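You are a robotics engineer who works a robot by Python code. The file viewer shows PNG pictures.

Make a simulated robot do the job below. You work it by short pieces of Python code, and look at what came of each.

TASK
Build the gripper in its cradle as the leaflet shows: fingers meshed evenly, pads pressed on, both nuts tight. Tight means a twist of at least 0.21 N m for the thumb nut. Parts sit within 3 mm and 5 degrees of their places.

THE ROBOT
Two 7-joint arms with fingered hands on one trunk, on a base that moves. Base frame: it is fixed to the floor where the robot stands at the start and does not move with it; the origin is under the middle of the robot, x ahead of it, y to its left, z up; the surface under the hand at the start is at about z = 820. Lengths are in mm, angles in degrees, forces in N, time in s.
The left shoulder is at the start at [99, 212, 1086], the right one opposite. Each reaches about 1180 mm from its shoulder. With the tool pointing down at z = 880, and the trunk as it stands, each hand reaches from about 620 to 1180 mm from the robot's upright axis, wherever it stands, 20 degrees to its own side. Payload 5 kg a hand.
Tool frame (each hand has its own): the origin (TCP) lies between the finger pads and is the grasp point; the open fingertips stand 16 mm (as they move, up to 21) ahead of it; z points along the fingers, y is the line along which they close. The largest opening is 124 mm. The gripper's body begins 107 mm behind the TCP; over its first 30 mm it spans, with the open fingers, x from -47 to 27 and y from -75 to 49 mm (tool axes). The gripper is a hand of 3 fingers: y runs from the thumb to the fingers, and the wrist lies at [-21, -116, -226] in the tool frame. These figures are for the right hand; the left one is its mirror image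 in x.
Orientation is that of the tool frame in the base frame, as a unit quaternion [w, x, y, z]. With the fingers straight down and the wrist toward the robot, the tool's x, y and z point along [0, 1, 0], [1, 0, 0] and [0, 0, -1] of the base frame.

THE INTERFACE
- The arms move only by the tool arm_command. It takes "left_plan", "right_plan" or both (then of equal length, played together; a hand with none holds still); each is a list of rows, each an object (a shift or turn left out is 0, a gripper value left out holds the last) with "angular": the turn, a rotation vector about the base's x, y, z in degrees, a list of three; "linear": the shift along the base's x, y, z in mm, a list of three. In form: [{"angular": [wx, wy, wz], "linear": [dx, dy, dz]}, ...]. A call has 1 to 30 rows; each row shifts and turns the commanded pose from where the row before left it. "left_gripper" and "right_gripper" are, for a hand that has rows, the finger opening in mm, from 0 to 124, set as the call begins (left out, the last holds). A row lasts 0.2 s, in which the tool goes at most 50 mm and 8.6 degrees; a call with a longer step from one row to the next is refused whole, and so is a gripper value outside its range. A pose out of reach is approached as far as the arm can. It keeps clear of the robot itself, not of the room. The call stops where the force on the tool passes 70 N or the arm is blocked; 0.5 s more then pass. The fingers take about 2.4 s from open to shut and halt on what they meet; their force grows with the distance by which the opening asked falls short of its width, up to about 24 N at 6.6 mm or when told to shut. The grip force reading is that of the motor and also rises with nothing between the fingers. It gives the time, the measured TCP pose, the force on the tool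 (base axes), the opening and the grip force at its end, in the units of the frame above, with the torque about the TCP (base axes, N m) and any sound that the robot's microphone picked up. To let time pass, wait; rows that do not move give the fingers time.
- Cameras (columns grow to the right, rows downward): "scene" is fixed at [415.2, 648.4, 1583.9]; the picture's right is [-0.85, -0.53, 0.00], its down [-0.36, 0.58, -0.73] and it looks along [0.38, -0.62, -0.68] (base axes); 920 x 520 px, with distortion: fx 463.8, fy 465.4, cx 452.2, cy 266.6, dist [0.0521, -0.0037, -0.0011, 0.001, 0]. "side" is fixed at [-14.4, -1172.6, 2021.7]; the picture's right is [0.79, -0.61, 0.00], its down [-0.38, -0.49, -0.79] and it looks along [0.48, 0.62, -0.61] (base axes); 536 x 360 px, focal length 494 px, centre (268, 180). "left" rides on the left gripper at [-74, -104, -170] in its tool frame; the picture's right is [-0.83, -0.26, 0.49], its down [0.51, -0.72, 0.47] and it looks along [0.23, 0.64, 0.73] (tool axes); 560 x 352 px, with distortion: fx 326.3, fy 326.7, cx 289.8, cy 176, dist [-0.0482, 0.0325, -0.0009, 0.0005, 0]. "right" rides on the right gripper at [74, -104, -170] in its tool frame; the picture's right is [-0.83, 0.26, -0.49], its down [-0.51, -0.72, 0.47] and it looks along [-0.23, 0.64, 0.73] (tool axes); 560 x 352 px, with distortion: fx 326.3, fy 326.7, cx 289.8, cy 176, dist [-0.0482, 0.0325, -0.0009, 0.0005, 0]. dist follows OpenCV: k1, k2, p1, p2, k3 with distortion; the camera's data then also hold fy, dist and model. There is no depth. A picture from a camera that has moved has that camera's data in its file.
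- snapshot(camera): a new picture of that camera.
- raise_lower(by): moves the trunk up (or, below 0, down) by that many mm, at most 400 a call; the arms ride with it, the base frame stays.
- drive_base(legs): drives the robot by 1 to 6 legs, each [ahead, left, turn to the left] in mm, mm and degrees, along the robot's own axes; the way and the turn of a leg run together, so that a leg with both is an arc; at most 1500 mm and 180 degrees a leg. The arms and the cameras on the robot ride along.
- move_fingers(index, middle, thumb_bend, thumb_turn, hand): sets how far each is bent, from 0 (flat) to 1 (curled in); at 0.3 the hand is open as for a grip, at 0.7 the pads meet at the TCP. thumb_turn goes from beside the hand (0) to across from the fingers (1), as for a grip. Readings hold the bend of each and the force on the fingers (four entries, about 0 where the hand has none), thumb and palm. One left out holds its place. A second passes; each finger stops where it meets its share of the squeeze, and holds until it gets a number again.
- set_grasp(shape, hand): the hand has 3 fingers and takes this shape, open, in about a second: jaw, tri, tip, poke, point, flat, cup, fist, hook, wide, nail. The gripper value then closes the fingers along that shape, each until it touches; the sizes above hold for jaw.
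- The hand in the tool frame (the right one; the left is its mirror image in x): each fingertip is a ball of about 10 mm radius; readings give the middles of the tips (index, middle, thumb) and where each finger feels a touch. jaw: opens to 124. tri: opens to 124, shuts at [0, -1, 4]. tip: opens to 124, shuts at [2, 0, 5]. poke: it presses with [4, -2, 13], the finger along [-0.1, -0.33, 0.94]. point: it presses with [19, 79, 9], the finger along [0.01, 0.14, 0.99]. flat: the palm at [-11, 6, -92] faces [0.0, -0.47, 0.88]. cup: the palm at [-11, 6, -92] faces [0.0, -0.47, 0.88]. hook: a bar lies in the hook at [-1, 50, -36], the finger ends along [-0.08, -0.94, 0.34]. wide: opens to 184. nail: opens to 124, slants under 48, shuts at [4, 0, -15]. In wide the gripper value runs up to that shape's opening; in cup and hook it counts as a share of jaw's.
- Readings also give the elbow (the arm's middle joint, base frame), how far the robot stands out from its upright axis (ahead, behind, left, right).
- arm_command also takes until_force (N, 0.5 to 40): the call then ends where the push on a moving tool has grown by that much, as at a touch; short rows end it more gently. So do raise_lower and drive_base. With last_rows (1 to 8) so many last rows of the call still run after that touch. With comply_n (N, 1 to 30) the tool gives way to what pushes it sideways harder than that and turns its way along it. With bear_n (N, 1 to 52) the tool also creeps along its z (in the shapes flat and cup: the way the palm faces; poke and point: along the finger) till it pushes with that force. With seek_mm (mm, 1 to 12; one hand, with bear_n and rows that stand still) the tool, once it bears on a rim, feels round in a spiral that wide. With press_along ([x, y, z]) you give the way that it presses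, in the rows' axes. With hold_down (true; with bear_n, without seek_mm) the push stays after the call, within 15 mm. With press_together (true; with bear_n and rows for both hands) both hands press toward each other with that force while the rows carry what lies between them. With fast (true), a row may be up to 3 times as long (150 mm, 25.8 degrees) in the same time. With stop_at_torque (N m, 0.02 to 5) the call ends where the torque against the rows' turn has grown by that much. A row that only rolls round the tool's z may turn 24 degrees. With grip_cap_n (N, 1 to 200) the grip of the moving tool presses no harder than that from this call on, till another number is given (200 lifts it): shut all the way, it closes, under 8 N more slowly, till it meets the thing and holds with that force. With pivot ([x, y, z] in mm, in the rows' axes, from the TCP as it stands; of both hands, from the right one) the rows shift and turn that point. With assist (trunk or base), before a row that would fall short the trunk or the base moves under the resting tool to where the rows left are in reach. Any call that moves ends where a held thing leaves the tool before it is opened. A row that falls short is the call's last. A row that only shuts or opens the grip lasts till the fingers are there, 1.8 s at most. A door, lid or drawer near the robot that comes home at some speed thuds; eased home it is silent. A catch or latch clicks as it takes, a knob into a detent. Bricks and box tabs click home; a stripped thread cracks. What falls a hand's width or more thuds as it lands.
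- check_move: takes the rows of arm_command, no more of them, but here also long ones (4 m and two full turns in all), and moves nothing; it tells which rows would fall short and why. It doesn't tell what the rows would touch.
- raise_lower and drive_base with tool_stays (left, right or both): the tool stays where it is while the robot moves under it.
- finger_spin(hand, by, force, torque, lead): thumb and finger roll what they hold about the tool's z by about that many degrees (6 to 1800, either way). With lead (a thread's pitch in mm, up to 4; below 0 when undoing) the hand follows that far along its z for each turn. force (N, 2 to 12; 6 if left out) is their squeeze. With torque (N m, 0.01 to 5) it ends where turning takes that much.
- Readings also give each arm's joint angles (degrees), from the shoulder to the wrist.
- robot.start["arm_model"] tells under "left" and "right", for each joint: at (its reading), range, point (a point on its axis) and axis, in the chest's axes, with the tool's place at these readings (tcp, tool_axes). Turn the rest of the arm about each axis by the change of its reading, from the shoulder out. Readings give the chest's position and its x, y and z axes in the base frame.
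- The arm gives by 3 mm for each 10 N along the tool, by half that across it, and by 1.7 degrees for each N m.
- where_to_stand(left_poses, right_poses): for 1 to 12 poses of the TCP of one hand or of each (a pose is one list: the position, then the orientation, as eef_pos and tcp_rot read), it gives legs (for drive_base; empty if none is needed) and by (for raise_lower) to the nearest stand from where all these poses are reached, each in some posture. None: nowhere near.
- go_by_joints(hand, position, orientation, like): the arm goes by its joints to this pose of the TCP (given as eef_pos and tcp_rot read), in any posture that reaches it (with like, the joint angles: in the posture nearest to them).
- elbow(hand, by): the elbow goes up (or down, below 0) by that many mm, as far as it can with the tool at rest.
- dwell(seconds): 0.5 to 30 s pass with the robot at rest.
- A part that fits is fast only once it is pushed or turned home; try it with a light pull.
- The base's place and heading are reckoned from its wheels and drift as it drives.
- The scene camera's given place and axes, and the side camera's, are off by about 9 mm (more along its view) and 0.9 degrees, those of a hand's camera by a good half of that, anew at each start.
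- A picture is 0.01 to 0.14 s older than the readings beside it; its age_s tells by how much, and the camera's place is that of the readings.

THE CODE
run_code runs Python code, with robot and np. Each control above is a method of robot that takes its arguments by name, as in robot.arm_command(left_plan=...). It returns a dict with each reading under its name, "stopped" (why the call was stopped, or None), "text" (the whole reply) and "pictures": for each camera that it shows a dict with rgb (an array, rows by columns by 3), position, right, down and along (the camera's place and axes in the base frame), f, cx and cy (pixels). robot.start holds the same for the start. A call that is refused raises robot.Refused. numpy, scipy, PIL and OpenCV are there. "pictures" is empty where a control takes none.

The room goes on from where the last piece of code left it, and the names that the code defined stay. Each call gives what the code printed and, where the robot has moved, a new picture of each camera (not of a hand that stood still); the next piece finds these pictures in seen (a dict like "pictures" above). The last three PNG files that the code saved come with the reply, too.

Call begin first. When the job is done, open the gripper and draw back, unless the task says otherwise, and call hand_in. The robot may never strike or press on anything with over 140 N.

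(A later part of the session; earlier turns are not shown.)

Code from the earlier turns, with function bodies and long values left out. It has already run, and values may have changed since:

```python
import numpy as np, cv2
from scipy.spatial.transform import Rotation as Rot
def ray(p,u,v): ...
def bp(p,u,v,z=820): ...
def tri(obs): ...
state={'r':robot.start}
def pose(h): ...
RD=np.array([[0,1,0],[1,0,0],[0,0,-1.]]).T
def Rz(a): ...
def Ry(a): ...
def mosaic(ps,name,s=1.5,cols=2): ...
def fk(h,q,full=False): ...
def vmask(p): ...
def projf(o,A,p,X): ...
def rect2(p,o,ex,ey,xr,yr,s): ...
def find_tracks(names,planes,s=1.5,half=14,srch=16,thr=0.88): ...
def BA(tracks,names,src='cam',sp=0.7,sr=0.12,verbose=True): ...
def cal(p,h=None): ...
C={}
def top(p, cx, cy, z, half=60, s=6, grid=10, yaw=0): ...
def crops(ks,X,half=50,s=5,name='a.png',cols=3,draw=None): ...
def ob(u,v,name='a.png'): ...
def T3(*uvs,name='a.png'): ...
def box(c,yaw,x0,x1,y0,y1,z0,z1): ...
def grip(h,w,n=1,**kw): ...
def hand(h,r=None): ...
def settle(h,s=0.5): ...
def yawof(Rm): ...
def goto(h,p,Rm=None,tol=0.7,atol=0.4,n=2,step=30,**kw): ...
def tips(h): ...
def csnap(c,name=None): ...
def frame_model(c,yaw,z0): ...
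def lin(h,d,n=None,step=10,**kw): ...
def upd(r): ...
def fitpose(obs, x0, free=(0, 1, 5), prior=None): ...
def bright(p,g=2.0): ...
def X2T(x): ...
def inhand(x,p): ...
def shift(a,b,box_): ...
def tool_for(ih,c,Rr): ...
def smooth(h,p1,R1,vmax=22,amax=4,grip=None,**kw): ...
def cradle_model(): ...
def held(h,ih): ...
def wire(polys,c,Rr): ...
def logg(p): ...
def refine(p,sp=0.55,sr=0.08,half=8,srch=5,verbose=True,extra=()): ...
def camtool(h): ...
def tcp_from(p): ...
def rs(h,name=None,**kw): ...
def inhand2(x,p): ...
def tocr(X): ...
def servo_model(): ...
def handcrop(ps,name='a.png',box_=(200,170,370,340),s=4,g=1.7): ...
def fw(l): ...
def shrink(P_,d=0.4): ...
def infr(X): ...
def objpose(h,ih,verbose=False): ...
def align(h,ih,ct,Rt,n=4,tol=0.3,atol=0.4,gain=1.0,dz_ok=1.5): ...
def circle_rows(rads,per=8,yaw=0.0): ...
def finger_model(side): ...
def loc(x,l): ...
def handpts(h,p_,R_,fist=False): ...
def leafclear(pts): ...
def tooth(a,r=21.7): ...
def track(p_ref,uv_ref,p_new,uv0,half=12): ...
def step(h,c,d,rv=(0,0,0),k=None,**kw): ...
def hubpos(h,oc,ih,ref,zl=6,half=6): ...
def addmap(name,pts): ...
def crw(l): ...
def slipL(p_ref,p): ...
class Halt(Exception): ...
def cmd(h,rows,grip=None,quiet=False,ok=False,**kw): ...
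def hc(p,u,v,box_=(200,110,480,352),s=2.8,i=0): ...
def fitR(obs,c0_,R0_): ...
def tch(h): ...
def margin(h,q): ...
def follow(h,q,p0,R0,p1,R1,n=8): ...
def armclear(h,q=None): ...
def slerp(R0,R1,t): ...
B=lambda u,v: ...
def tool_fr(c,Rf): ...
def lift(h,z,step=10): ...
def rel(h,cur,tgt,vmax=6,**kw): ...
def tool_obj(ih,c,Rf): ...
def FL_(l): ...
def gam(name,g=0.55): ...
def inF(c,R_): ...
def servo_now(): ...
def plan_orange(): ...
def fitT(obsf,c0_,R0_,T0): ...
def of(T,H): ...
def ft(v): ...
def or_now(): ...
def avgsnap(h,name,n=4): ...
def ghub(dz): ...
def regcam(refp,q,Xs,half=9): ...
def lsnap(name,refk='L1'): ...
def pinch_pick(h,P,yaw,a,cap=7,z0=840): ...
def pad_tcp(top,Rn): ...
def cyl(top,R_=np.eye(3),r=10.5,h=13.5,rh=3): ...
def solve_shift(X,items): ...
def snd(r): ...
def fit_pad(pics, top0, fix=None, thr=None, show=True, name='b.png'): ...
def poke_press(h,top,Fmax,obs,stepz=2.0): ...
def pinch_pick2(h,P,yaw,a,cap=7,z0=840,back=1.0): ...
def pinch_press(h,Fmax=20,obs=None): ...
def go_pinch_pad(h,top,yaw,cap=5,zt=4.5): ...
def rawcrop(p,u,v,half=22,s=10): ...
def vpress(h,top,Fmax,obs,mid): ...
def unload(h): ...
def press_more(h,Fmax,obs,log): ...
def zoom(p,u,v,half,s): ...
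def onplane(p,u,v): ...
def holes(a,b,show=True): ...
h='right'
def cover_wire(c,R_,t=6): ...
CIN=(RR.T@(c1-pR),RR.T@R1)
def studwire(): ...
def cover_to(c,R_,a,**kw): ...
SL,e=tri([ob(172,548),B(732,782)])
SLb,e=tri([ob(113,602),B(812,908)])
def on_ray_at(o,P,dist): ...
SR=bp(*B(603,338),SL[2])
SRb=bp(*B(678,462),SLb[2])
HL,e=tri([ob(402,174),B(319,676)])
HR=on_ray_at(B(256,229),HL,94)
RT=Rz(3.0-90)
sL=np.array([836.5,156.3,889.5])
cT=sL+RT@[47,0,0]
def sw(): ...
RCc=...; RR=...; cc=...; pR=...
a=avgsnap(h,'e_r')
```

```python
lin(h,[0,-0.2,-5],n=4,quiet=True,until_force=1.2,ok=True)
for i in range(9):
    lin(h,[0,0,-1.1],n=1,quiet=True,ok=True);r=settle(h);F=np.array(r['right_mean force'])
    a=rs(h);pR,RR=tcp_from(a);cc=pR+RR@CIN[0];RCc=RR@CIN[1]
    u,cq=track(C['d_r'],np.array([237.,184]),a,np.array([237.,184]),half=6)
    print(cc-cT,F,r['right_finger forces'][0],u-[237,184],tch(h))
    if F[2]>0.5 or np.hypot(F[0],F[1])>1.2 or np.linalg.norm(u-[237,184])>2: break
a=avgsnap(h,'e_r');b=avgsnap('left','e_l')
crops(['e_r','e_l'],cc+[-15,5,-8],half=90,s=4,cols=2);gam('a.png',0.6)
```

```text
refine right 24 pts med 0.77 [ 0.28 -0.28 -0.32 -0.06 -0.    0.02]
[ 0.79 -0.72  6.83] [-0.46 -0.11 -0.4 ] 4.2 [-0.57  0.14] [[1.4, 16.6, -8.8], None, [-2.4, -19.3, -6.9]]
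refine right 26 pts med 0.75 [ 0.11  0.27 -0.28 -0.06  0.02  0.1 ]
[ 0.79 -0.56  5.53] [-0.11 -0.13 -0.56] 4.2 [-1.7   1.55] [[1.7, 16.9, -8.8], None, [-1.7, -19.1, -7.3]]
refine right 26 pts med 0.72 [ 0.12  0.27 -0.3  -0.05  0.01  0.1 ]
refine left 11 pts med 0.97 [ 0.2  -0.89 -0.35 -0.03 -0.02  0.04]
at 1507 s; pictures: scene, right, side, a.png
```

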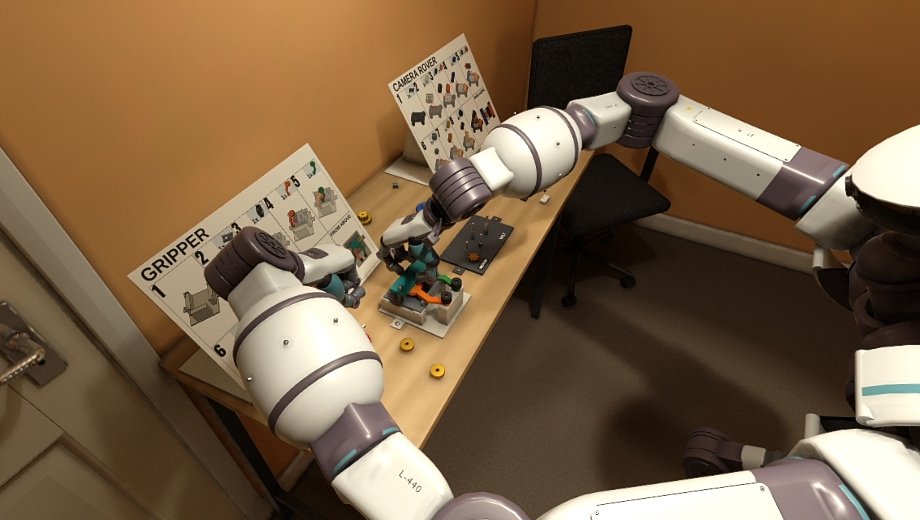

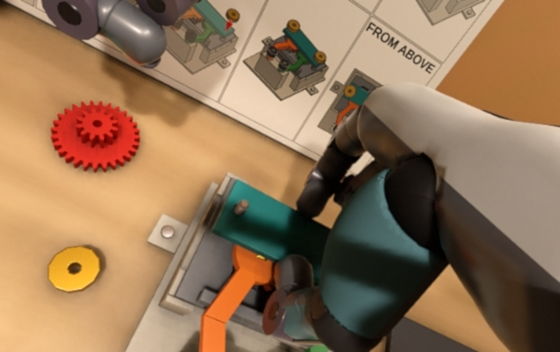

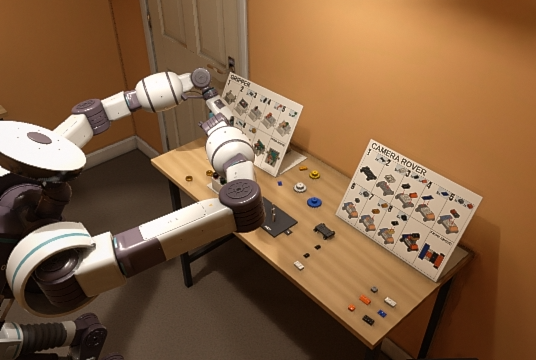

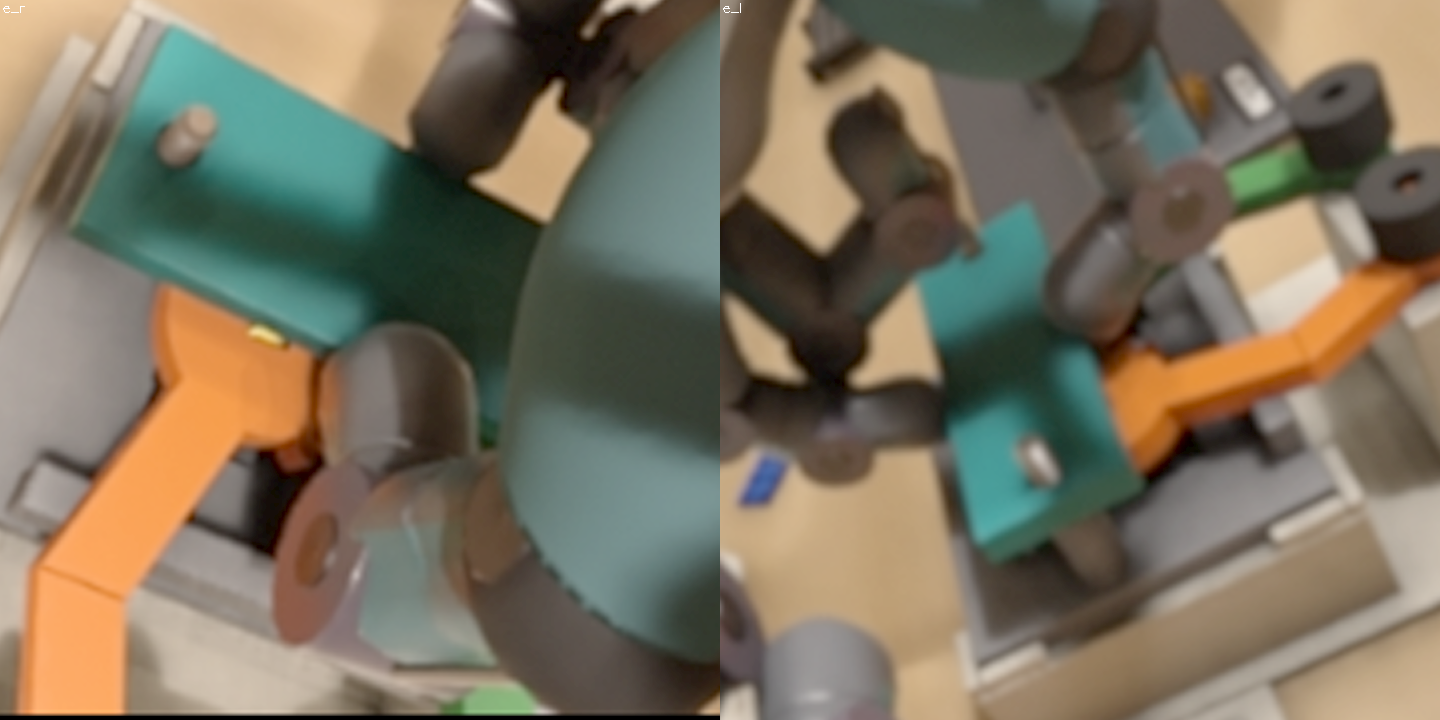

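```python
for i in range(9):
    lin(h,[-0.15 if i<3 else 0,0.15 if i<3 else 0,-1.1],n=1,quiet=True,ok=True);r=settle(h);F=np.array(r['right_mean force'])
    a=rs(h);pR,RR=tcp_from(a);cc=pR+RR@CIN[0];RCc=RR@CIN[1]
    print(cc-cT,F,r['right_finger forces'][0],tch(h))
    if F[2]>0.4 or np.hypot(F[0],F[1])>1.2: break
a=avgsnap(h,'e_r');b=avgsnap('left','e_l')
crops(['e_r','e_l'],cc+[-15,5,-8],half=90,s=4,cols=2);gam('a.png',0.6)
```

```text
refine right 23 pts med 0.72 [ 0.2  -0.47 -0.46 -0.04  0.02  0.  ]
[0.38 0.31 4.29] [-0.12  0.22 -0.21] 4.2 [[1.6, 17.4, -8.5], None, [-2.5, -19.3, -6.3]]
refine right 22 pts med 0.82 [ 0.67  0.14  0.63 -0.03 -0.1   0.06]
[0.49 0.15 3.  ] [ 0.2   0.46 -0.49] 4.2 [[0.8, 17.1, -9.3], None, [-1.9, -18.6, -6.3]]
refine right 25 pts med 0.82 [ 0.25 -0.49 -0.11 -0.06 -0.02  0.01]
[-0.46 -0.25  2.46] [0.02 0.71 0.45] 4.4 [[1.1, 17.2, -8.3], None, [-1.8, -19.2, -6.4]]
refine right 25 pts med 0.82 [ 0.25 -0.49 -0.12 -0.06 -0.02  0.01]
refine left 11 pts med 0.83 [ 0.25 -0.9  -0.35 -0.03 -0.03  0.04]
at 1510 s; pictures: scene, right, side, a.png
```

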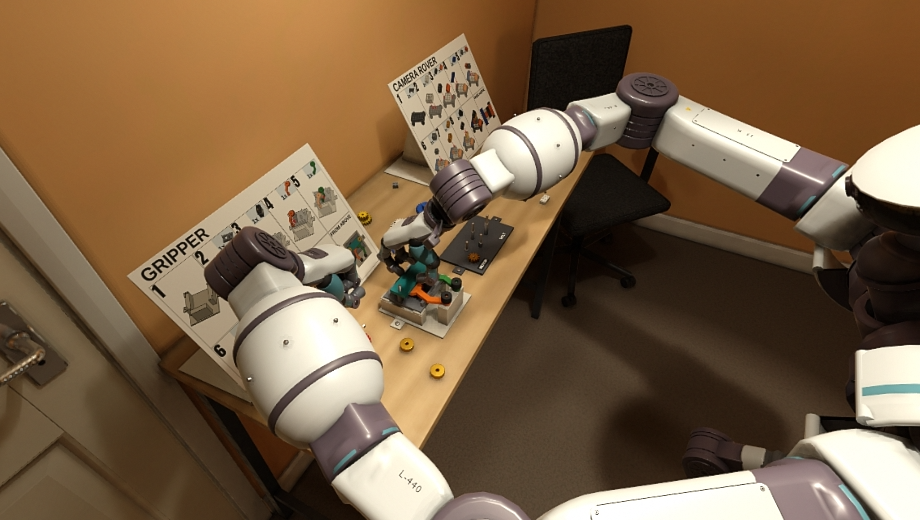

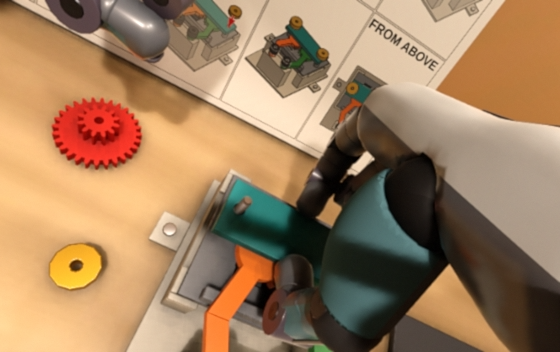

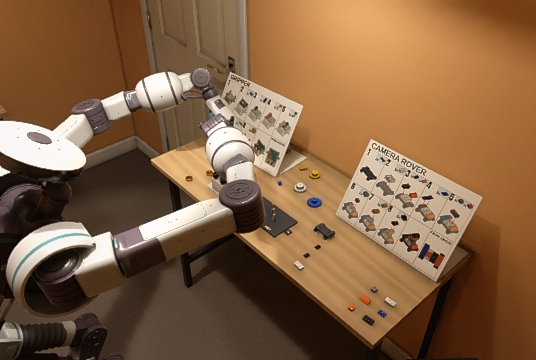

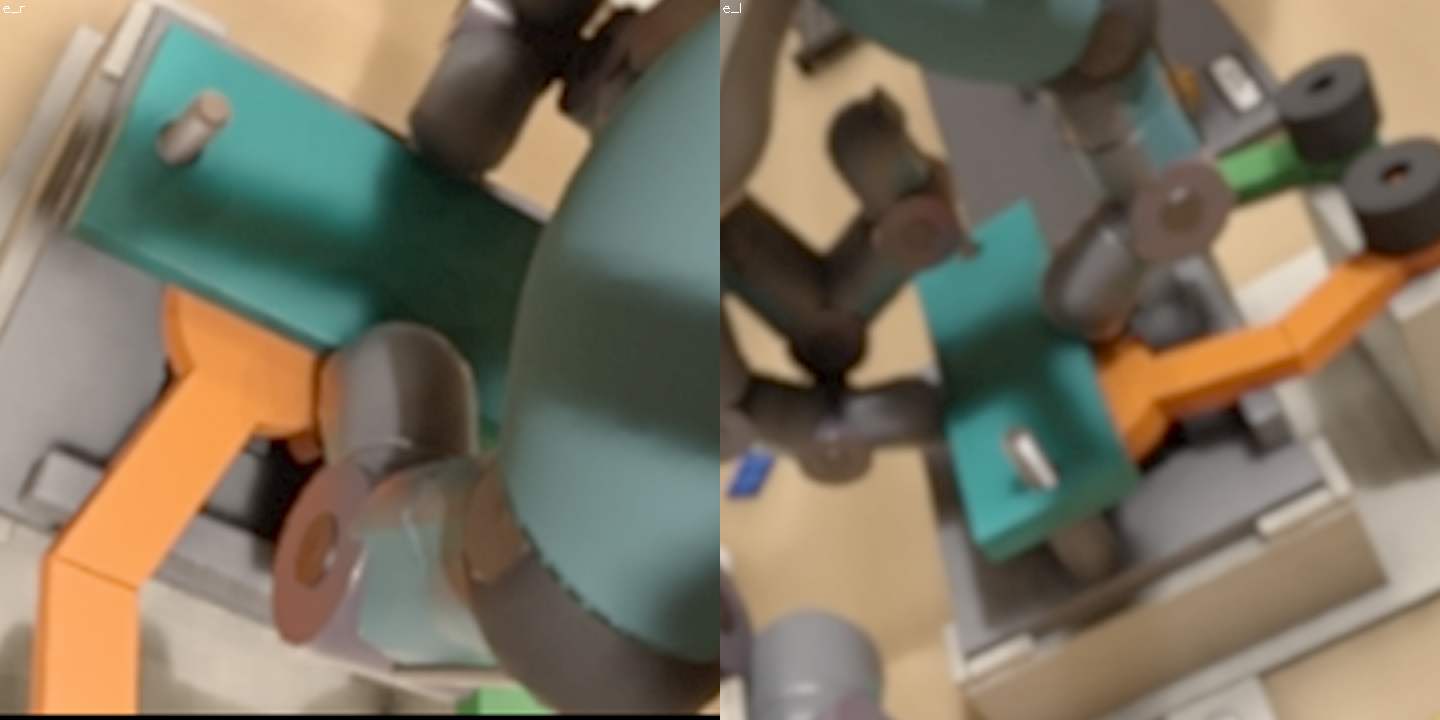

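```python
r=grip(h,43,n=5,grip_cap_n=200,ok=True);r=settle(h);hand(h);print(r['right_mean force'])
lin(h,[0,0,12],n=6,quiet=True,ok=True);r=settle(h);print(r['right_mean force'],tch(h))
lift(h,950,step=8);settle(h);assert pose(h)[0][2]>945
smooth(h,[800,10,975],Rz(35)@RD,vmax=14,amax=3,quiet=True);settle(h)
a=avgsnap(h,'f_r');b=avgsnap('left','f_l')
crops(['f_r','f_l'],FL_([-20,0,28]),half=85,s=5,cols=2);gam('a.png',0.7)
```

```text
nail w 42.5 gf 0.1 tips [[2.9, 30.5, -15.0], [-13.1, -4.1, -57.2], [2.7, -32.8, -15.7]] ff [0.0, 0.0, 0.0, 0.0, 0.0, 0.0] bend [0.67, 0.93, 0.48, 1.0] {}
[0.05, 0.01, -0.11]
[0.16, 0.24, 0.26] None
refine right 97 pts med 0.2 [ 0.16  0.12 -0.3  -0.    0.01  0.02]
refine left 13 pts med 0.74 [ 0.13 -1.08 -0.49  0.01 -0.01  0.05]
at 1521 s; pictures: scene, right, side, a.png
```

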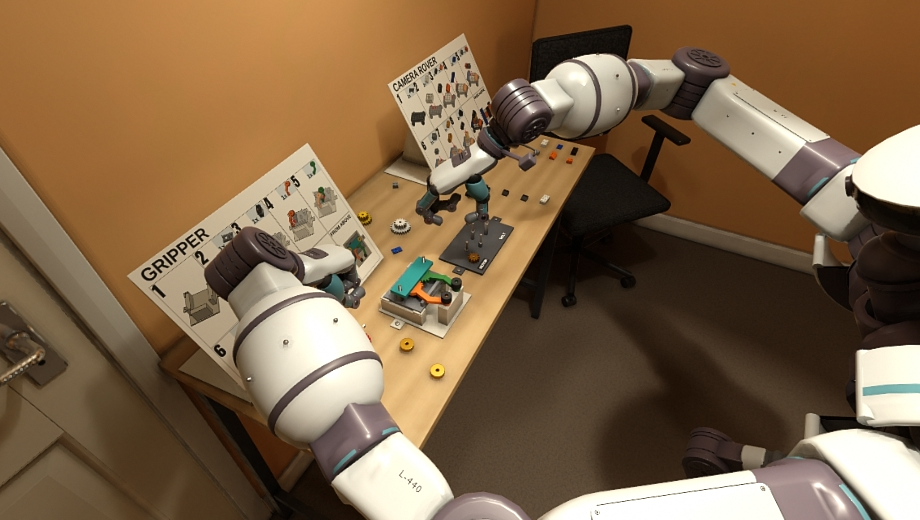

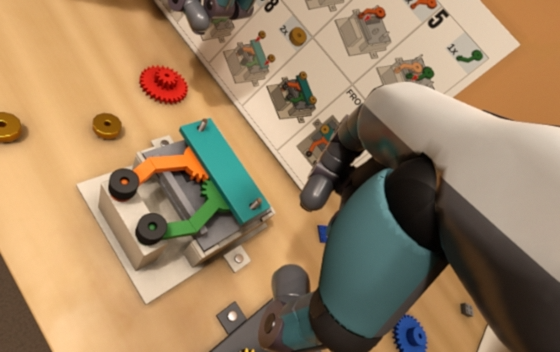

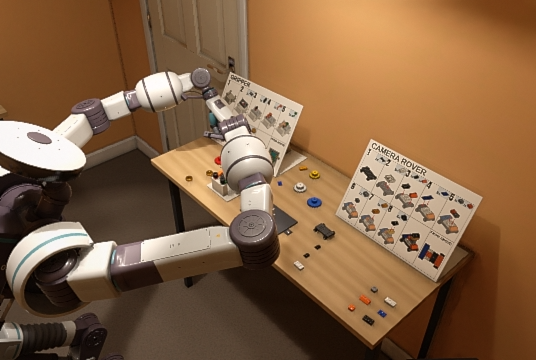

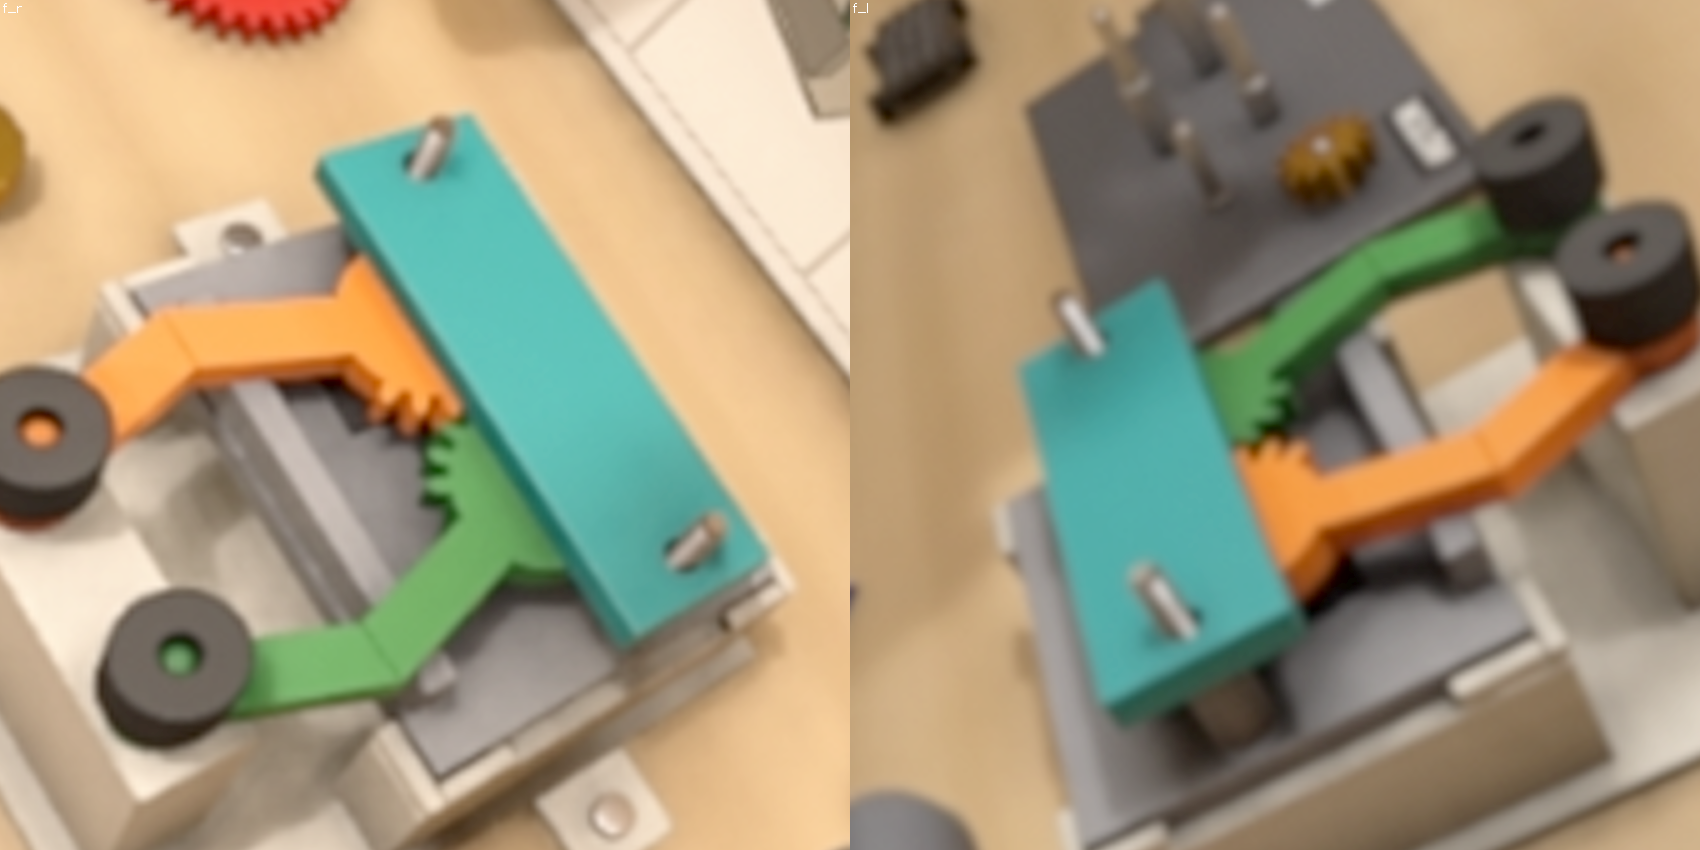

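```python
obs=[((-56,17.7,0),ob(470,113)),((-56,-17.7,0),ob(321,160)),((56,17.7,0),ob(770,553)),((56,-17.7,0),ob(632,638)),
((-56,17.7,0),ob(1108,700)),((-56,-17.7,0),ob(1291,600)),((56,17.7,0),ob(1020,370)),((56,-17.7,0),ob(1165,278))]
cF,RF=fitR(obs,cT,RT);print(infr(cF))
SL,e=tri([ob(441,124),ob(1143,574)]);print(SL,infr(SL),e)
SR,e=tri([ob(713,524),ob(1062,298)]);print(SR,infr(SR),e)
print(cF+RF@[-47,0,0],cF+RF@[47,0,0])
crops(['f_r','f_l'],FL_([7,47,40]),half=22,s=14,cols=2,name='b.png',draw=[[SL]]);gam('b.png',0.7)
crops(['f_r','f_l'],FL_([7,-47,40]),half=22,s=14,cols=2,name='c.png',draw=[[SR]]);gam('c.png',0.7)
```

```text
fit [837.71 109.23 892.05] drot [0.43 0.08 0.64] rms 0.65
[ 5.95  0.35 35.55]
[836.08 156.86 905.93] [ 7.39 47.99 49.43] [0.1, 0.1]
[841.59  62.78 905.71] [  6.82 -46.26  49.21] [0.3, 0.3]
[834.73 156.14 892.4 ] [840.7   62.33 891.69]
at 1521 s; pictures: b.png, c.png
```

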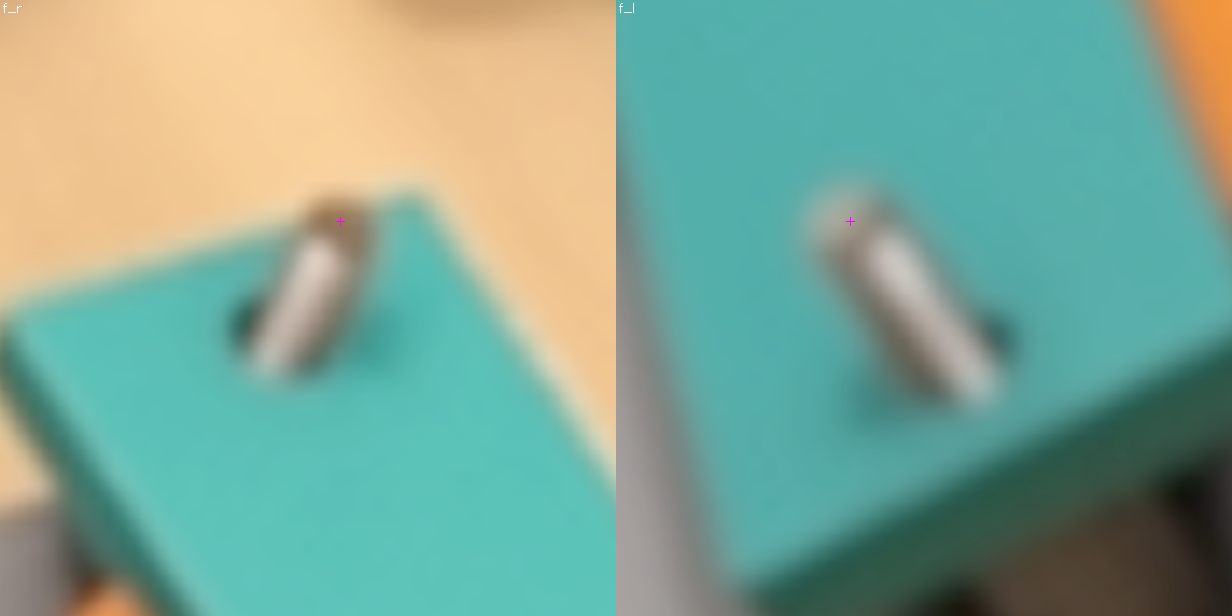

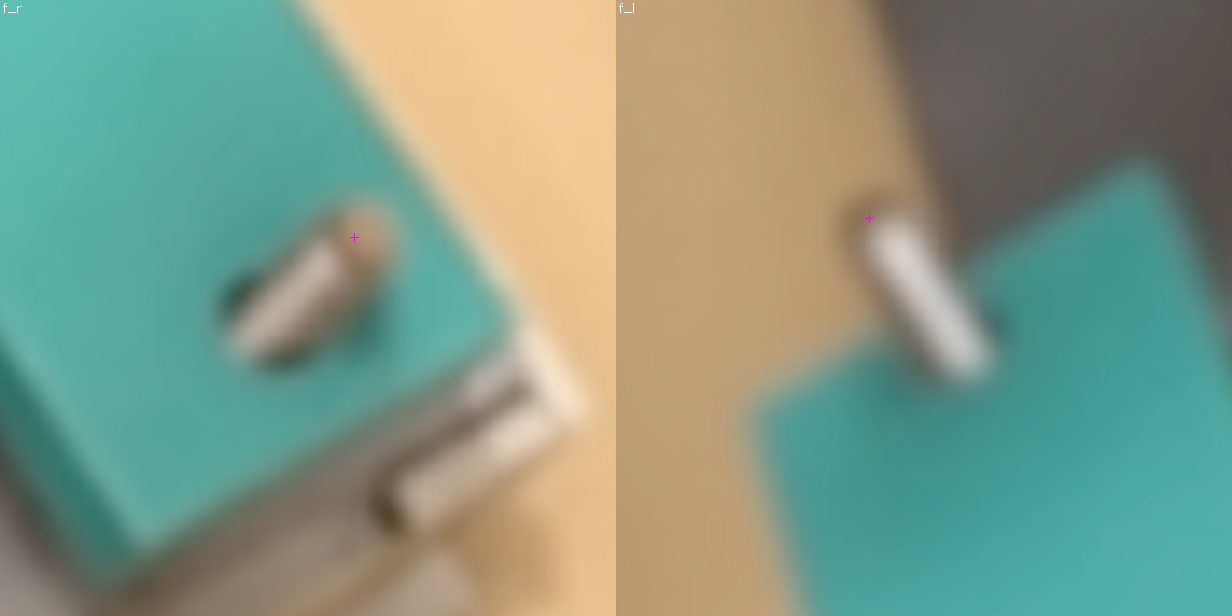

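```python
STL=np.array([836.1,156.7,905.8]);STR=np.array([841.6,62.8,905.7])
upd(robot.set_grasp(shape='fist',hand='right'))
smooth('right',[885,15,960],Rz(72)@Ry(6)@RD,vmax=14,quiet=True);settle('right')
h='left'
smooth(h,[870,262,965],pose(h)[1],vmax=10,quiet=True)
Rn=Rz(-10)@Ry(-0.5)@RD
smooth(h,[778,235,960],Rn,vmax=14,quiet=True)
upd(robot.set_grasp(shape='tip',hand='left'));grip(h,41,n=6,grip_cap_n=200)
smooth(h,[776,232,890],Rn,vmax=12,quiet=True);settle(h);hand(h);print(state['r']['left_joint angles'])
a=avgsnap('left','n_l');b=avgsnap('right','n_r')
N1=np.array([775.6,220.6,832.5])
crops(['n_l','n_r'],N1,half=36,s=9,cols=2,draw=cyl(N1,r=13.5,h=12,rh=3.85));gam('a.png',0.7)
```

```text
tip w 38.9 gf 0.0 tips [[-0.7, 29.2, 5.2], [13.1, -3.7, -56.9], [0.5, -31.6, 4.4]] ff [0.1, 0.1, 0.0, 0.0, 0.0, 0.1] bend [0.56, 0.93, 0.58, 1.0] {}
[129.3, 59.6, -87.9, 113.2, 65.5, -67.0, 48.7]
refine left 32 pts med 0.66 [ 0.16 -0.26  0.03 -0.03  0.    0.01]
refine right 100 pts med 0.18 [ 0.86  0.12 -0.61  0.05 -0.04 -0.13]
at 1541 s; pictures: scene, right, left, side, a.png
```

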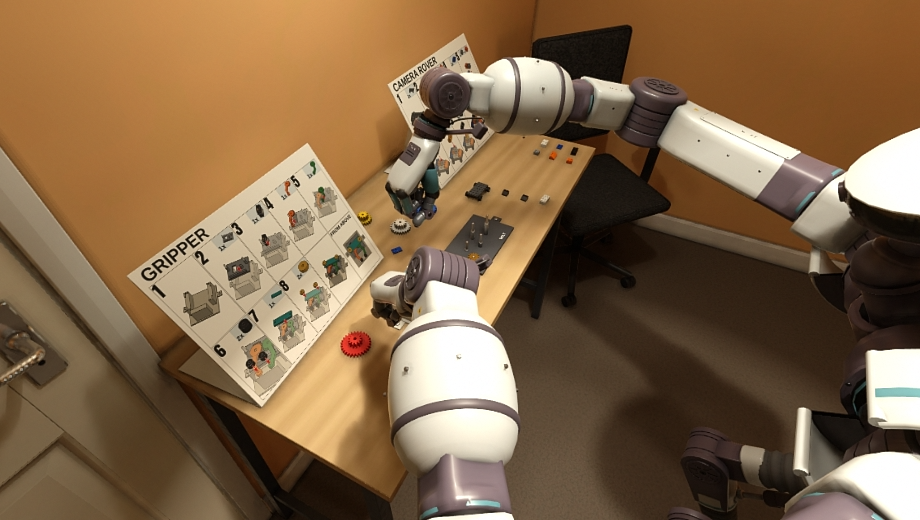

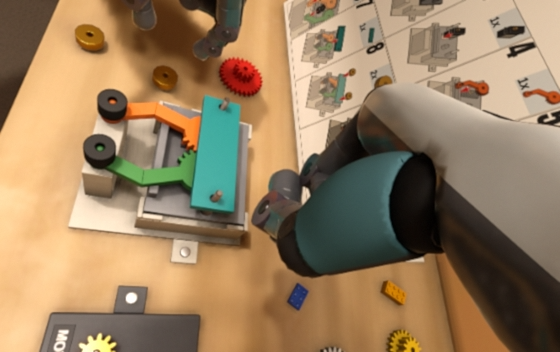

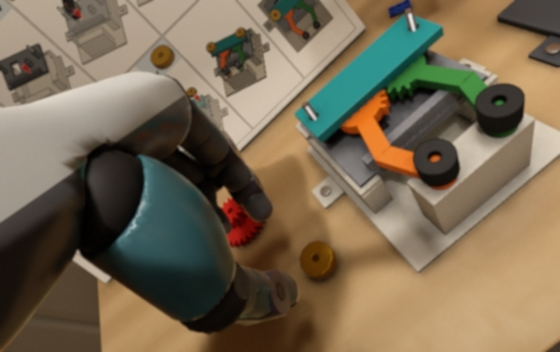

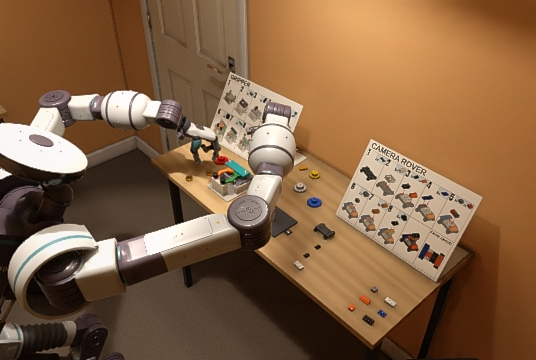

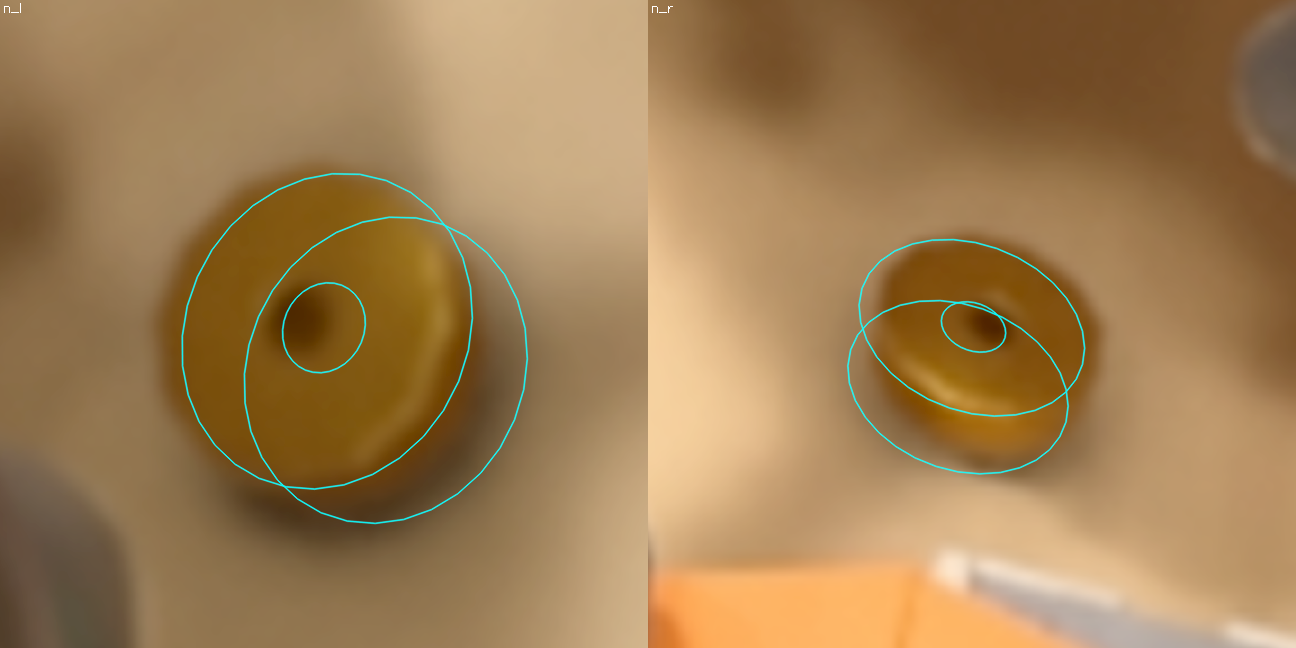

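```python
X,e=tri([ob(305,320),ob(992,323)]);print(X,e)
N1=X.copy()
crops(['n_l','n_r'],N1,half=30,s=9,cols=2,draw=cyl(N1,r=13.5,h=N1[2]-820.3,rh=3.3));gam('a.png',0.7)
crops(['y0r','x4r','g_r','e_r'],np.array([694.5,241.1,828]),half=32,s=6,cols=2,name='b.png')
crops(['f_r','x4r','n_r','e_r','f_l','y1r'],N1,half=30,s=6,cols=3,name='c.png')
```

```text
[777.41 221.86 832.47] [0.3, 0.3]
at 1541 s; pictures: a.png, b.png, c.png
```

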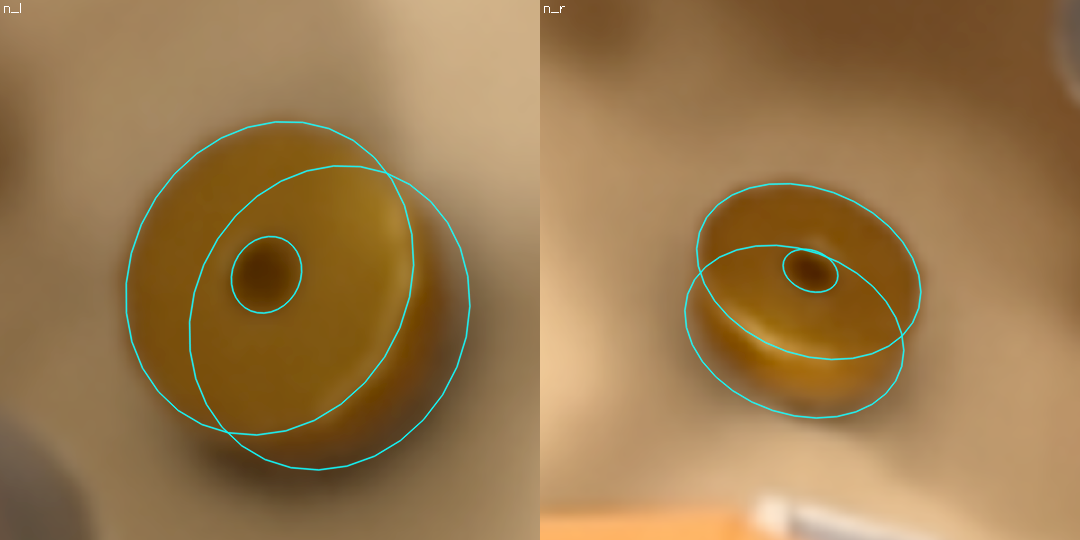

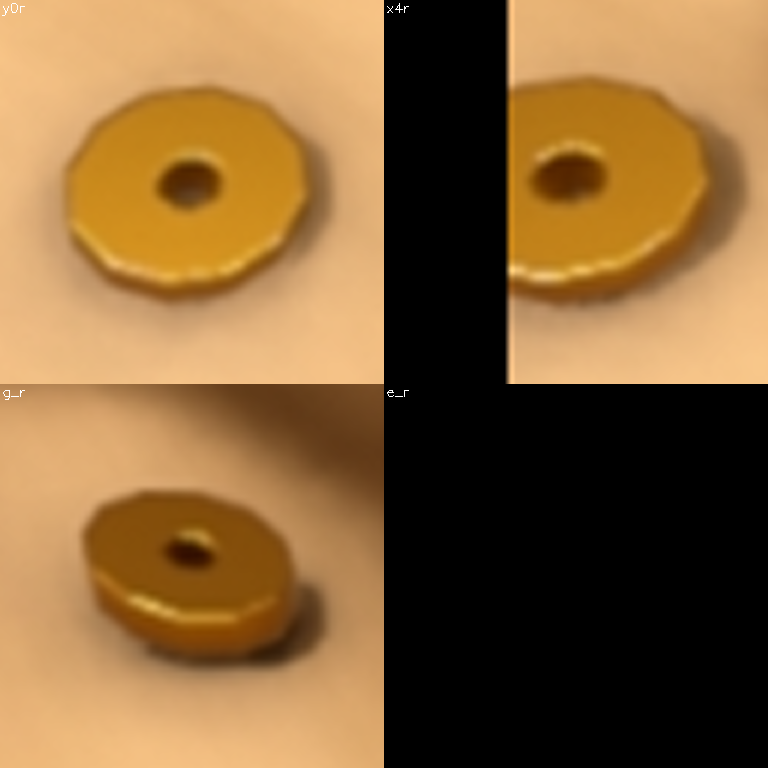

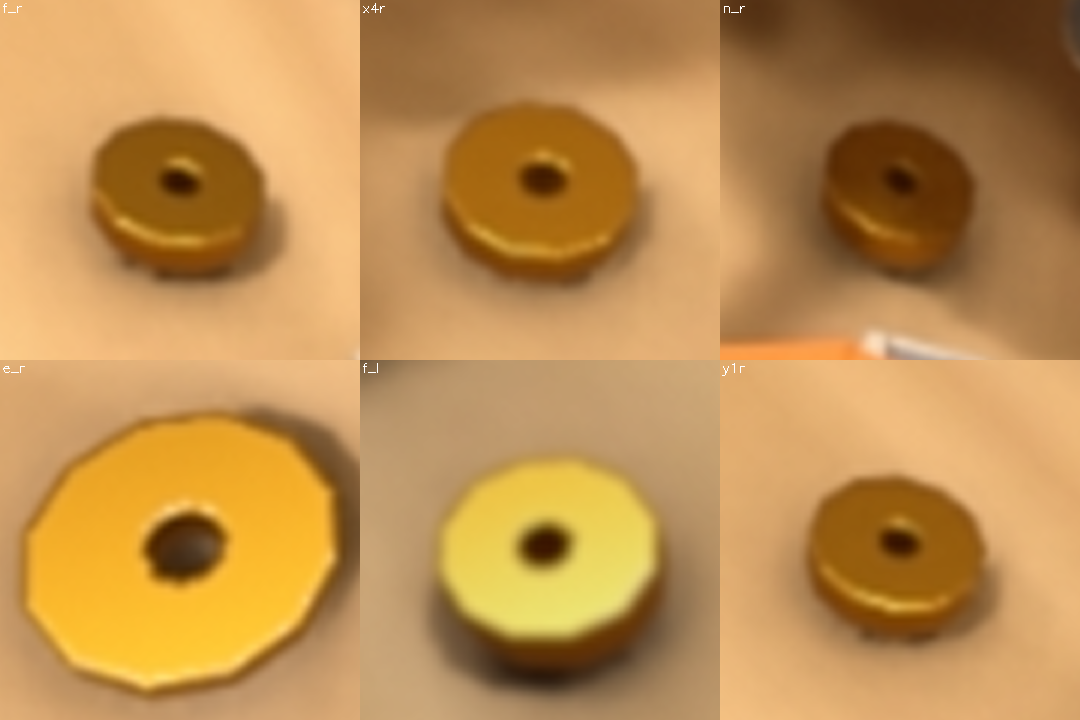

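```python
pinch_pick2('left',N1,-10,a,cap=7,back=0.6)
a=rs(h,'n1c');pL,RL=tcp_from(a);IN1=RL.T@(N1-pL);print(IN1)
lin(h,[0,0,12],n=4,quiet=True,ok=True);r=settle(h,1.0);hand(h);print(r['left_mean force'])
a=avgsnap(h,'n_l');b=avgsnap('right','n_r');pL,RL=tcp_from(a);tp=pL+RL@IN1
crops(['n_l','n_r'],tp,half=36,s=9,cols=2,draw=cyl(tp,r=13.5,h=9,rh=3.3));gam('a.png',0.6)
```

```text
refine left 16 pts med 0.69 [ 0.22 -0.64  0.64  0.   -0.1   0.  ]
off [-0.54  0.39 -0.54]
[776.1 222.6 837.5] [0.02, -0.62, 0.03] None
[776.8 222.4 837.3] [-0.21, -0.16, 0.27] [None, None, [-4.9, -35.9, 17.1]]
tip w 24.9 gf 6.7 tips [[-2.5, 20.8, 4.7], [12.6, -3.8, -70.6], [-0.2, -20.6, 2.5]] ff [5.5, 0.0, 0.0, 0.0, 5.4, 0.0] bend [0.62, 1.0, 0.62, 1.0] {'left_touch': [[-0.5, 13.1, 4.8], None, [-0.4, -13.5, 5.2]]}
[-0.35, 0.0, 0.24]
refine left 17 pts med 0.91 [-0.05 -0.49  0.25 -0.01 -0.04  0.  ]
[-1.08 -0.27  5.79]
tip w 24.9 gf 7.1 tips [[-2.5, 20.8, 4.7], [12.6, -3.8, -70.6], [-0.2, -20.6, 2.5]] ff [5.6, 0.1, 0.1, 0.0, 5.5, 0.1] bend [0.62, 1.0, 0.62, 1.0] {'left_touch': [[-1.4, 13.5, 4.9], None, [-1.1, -12.7, 4.5]]}
[-0.13, 0.02, -0.32]
refine left 22 pts med 0.48 [-0.14 -0.46  0.63 -0.03 -0.06 -0.05]
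refine right 100 pts med 0.19 [ 0.9   0.06 -0.64  0.05 -0.04 -0.13]
at 1552 s; pictures: scene, left, side, a.png
```

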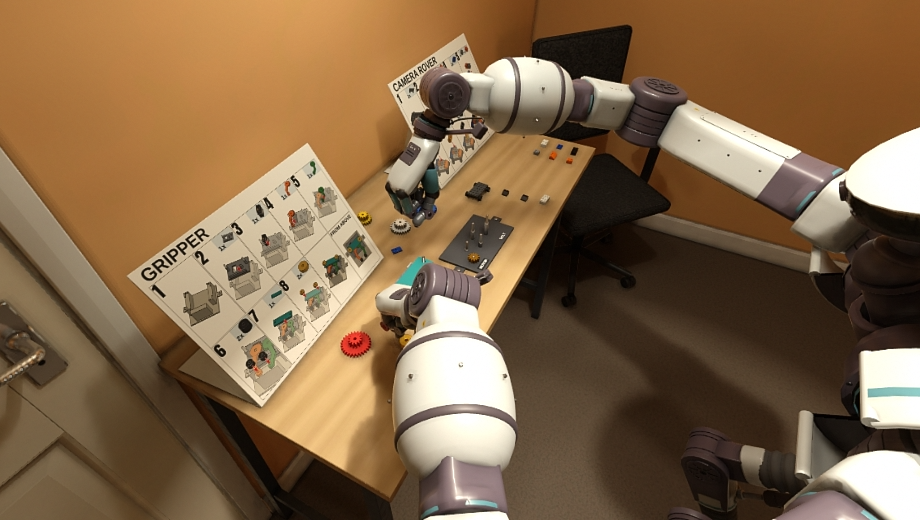

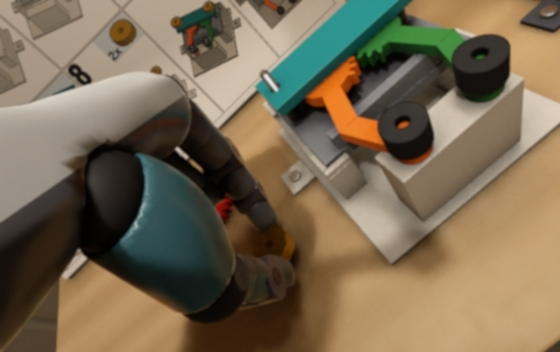

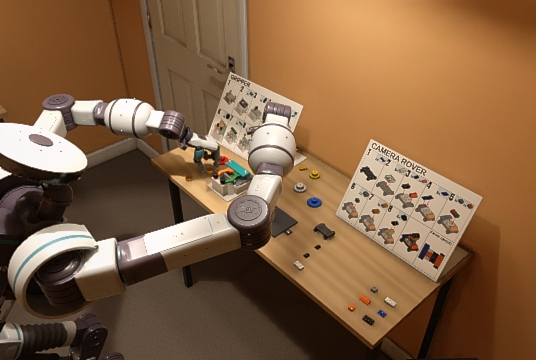

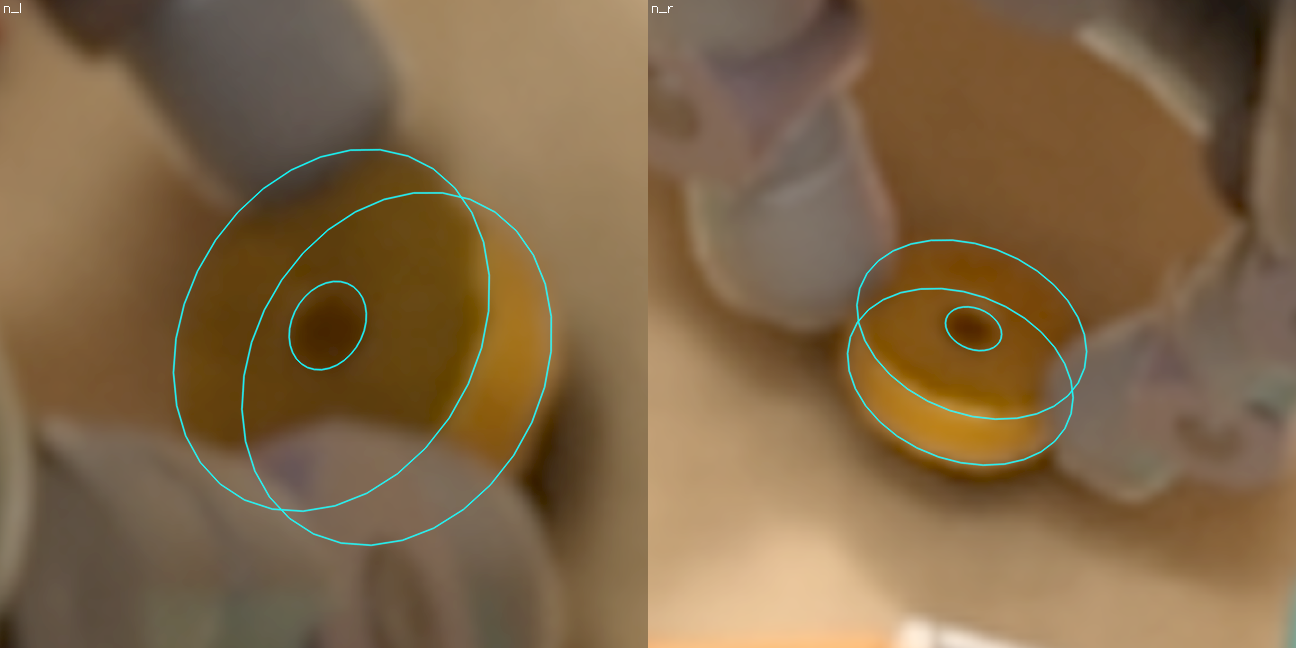

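```python
mosaic([rawcrop(C['n1c'],274,246,30,10),rawcrop(C['n_l'],274,246,30,10)],'a.png',1,2);gam('a.png',0.55)
```

```text
at 1552 s; pictures: a.png
```

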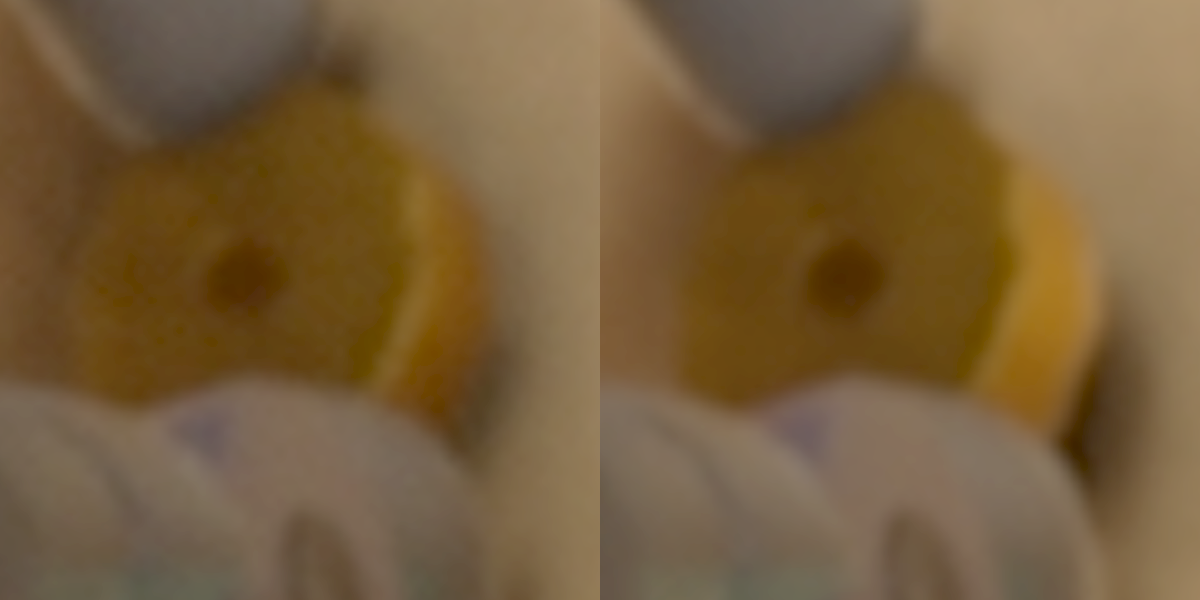

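```python
lift(h,950,step=9);settle(h);hand(h);assert pose(h)[0][2]>945
Rn=Rz(-10)@RD
smooth(h,STL+[0,0,44]-Rn@IN1,Rn,vmax=10,quiet=True);settle(h);hand(h)
a=rs(h);pL,RL=tcp_from(a)
rel(h,(pL,RL),(STL+[0,0,26]-Rn@IN1,Rn),vmax=5)
a=avgsnap(h,'n_l');b=avgsnap('right','n_r');pL,RL=tcp_from(a);tp=pL+RL@IN1;print(tp-STL)
crops(['n_l','n_r'],tp-[0,0,8],half=36,s=10,cols=2);gam('a.png',0.6)
crops(['n_l','n_r'],tp-[0,0,8],half=36,s=10,cols=2,name='b.png',draw=cyl(tp,r=13.5,h=9,rh=3.3)+[[STL]]);gam('b.png',0.6)
```

```text
tip w 24.9 gf 7.1 tips [[-2.5, 20.8, 4.7], [12.6, -3.8, -70.6], [-0.2, -20.6, 2.5]] ff [5.6, 0.1, 0.1, 0.0, 5.4, 0.0] bend [0.62, 1.0, 0.62, 1.0] {'left_touch': [[-1.5, 12.6, 5.3], None, [-1.4, -12.8, 5.0]]}
tip w 24.9 gf 6.4 tips [[-2.5, 20.8, 4.7], [12.6, -3.8, -70.6], [-0.2, -20.6, 2.5]] ff [5.5, 0.0, 0.1, 0.0, 5.4, 0.1] bend [0.63, 1.0, 0.62, 1.0] {'left_touch': [[-1.6, 12.9, 5.3], None, [-0.8, -13.2, 5.0]]}
refine left 86 pts med 0.28 [ 0.11  0.1  -0.48 -0.08  0.    0.07]
refine left 74 pts med 0.31 [ 0.52 -0.61 -0.45 -0.09 -0.03 -0.  ]
refine right 52 pts med 0.2 [ 0.99  0.19 -0.48  0.01 -0.05 -0.11]
[ 0.13 -0.2  26.42]
at 1561 s; pictures: scene, left, side, a.png, b.png
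```

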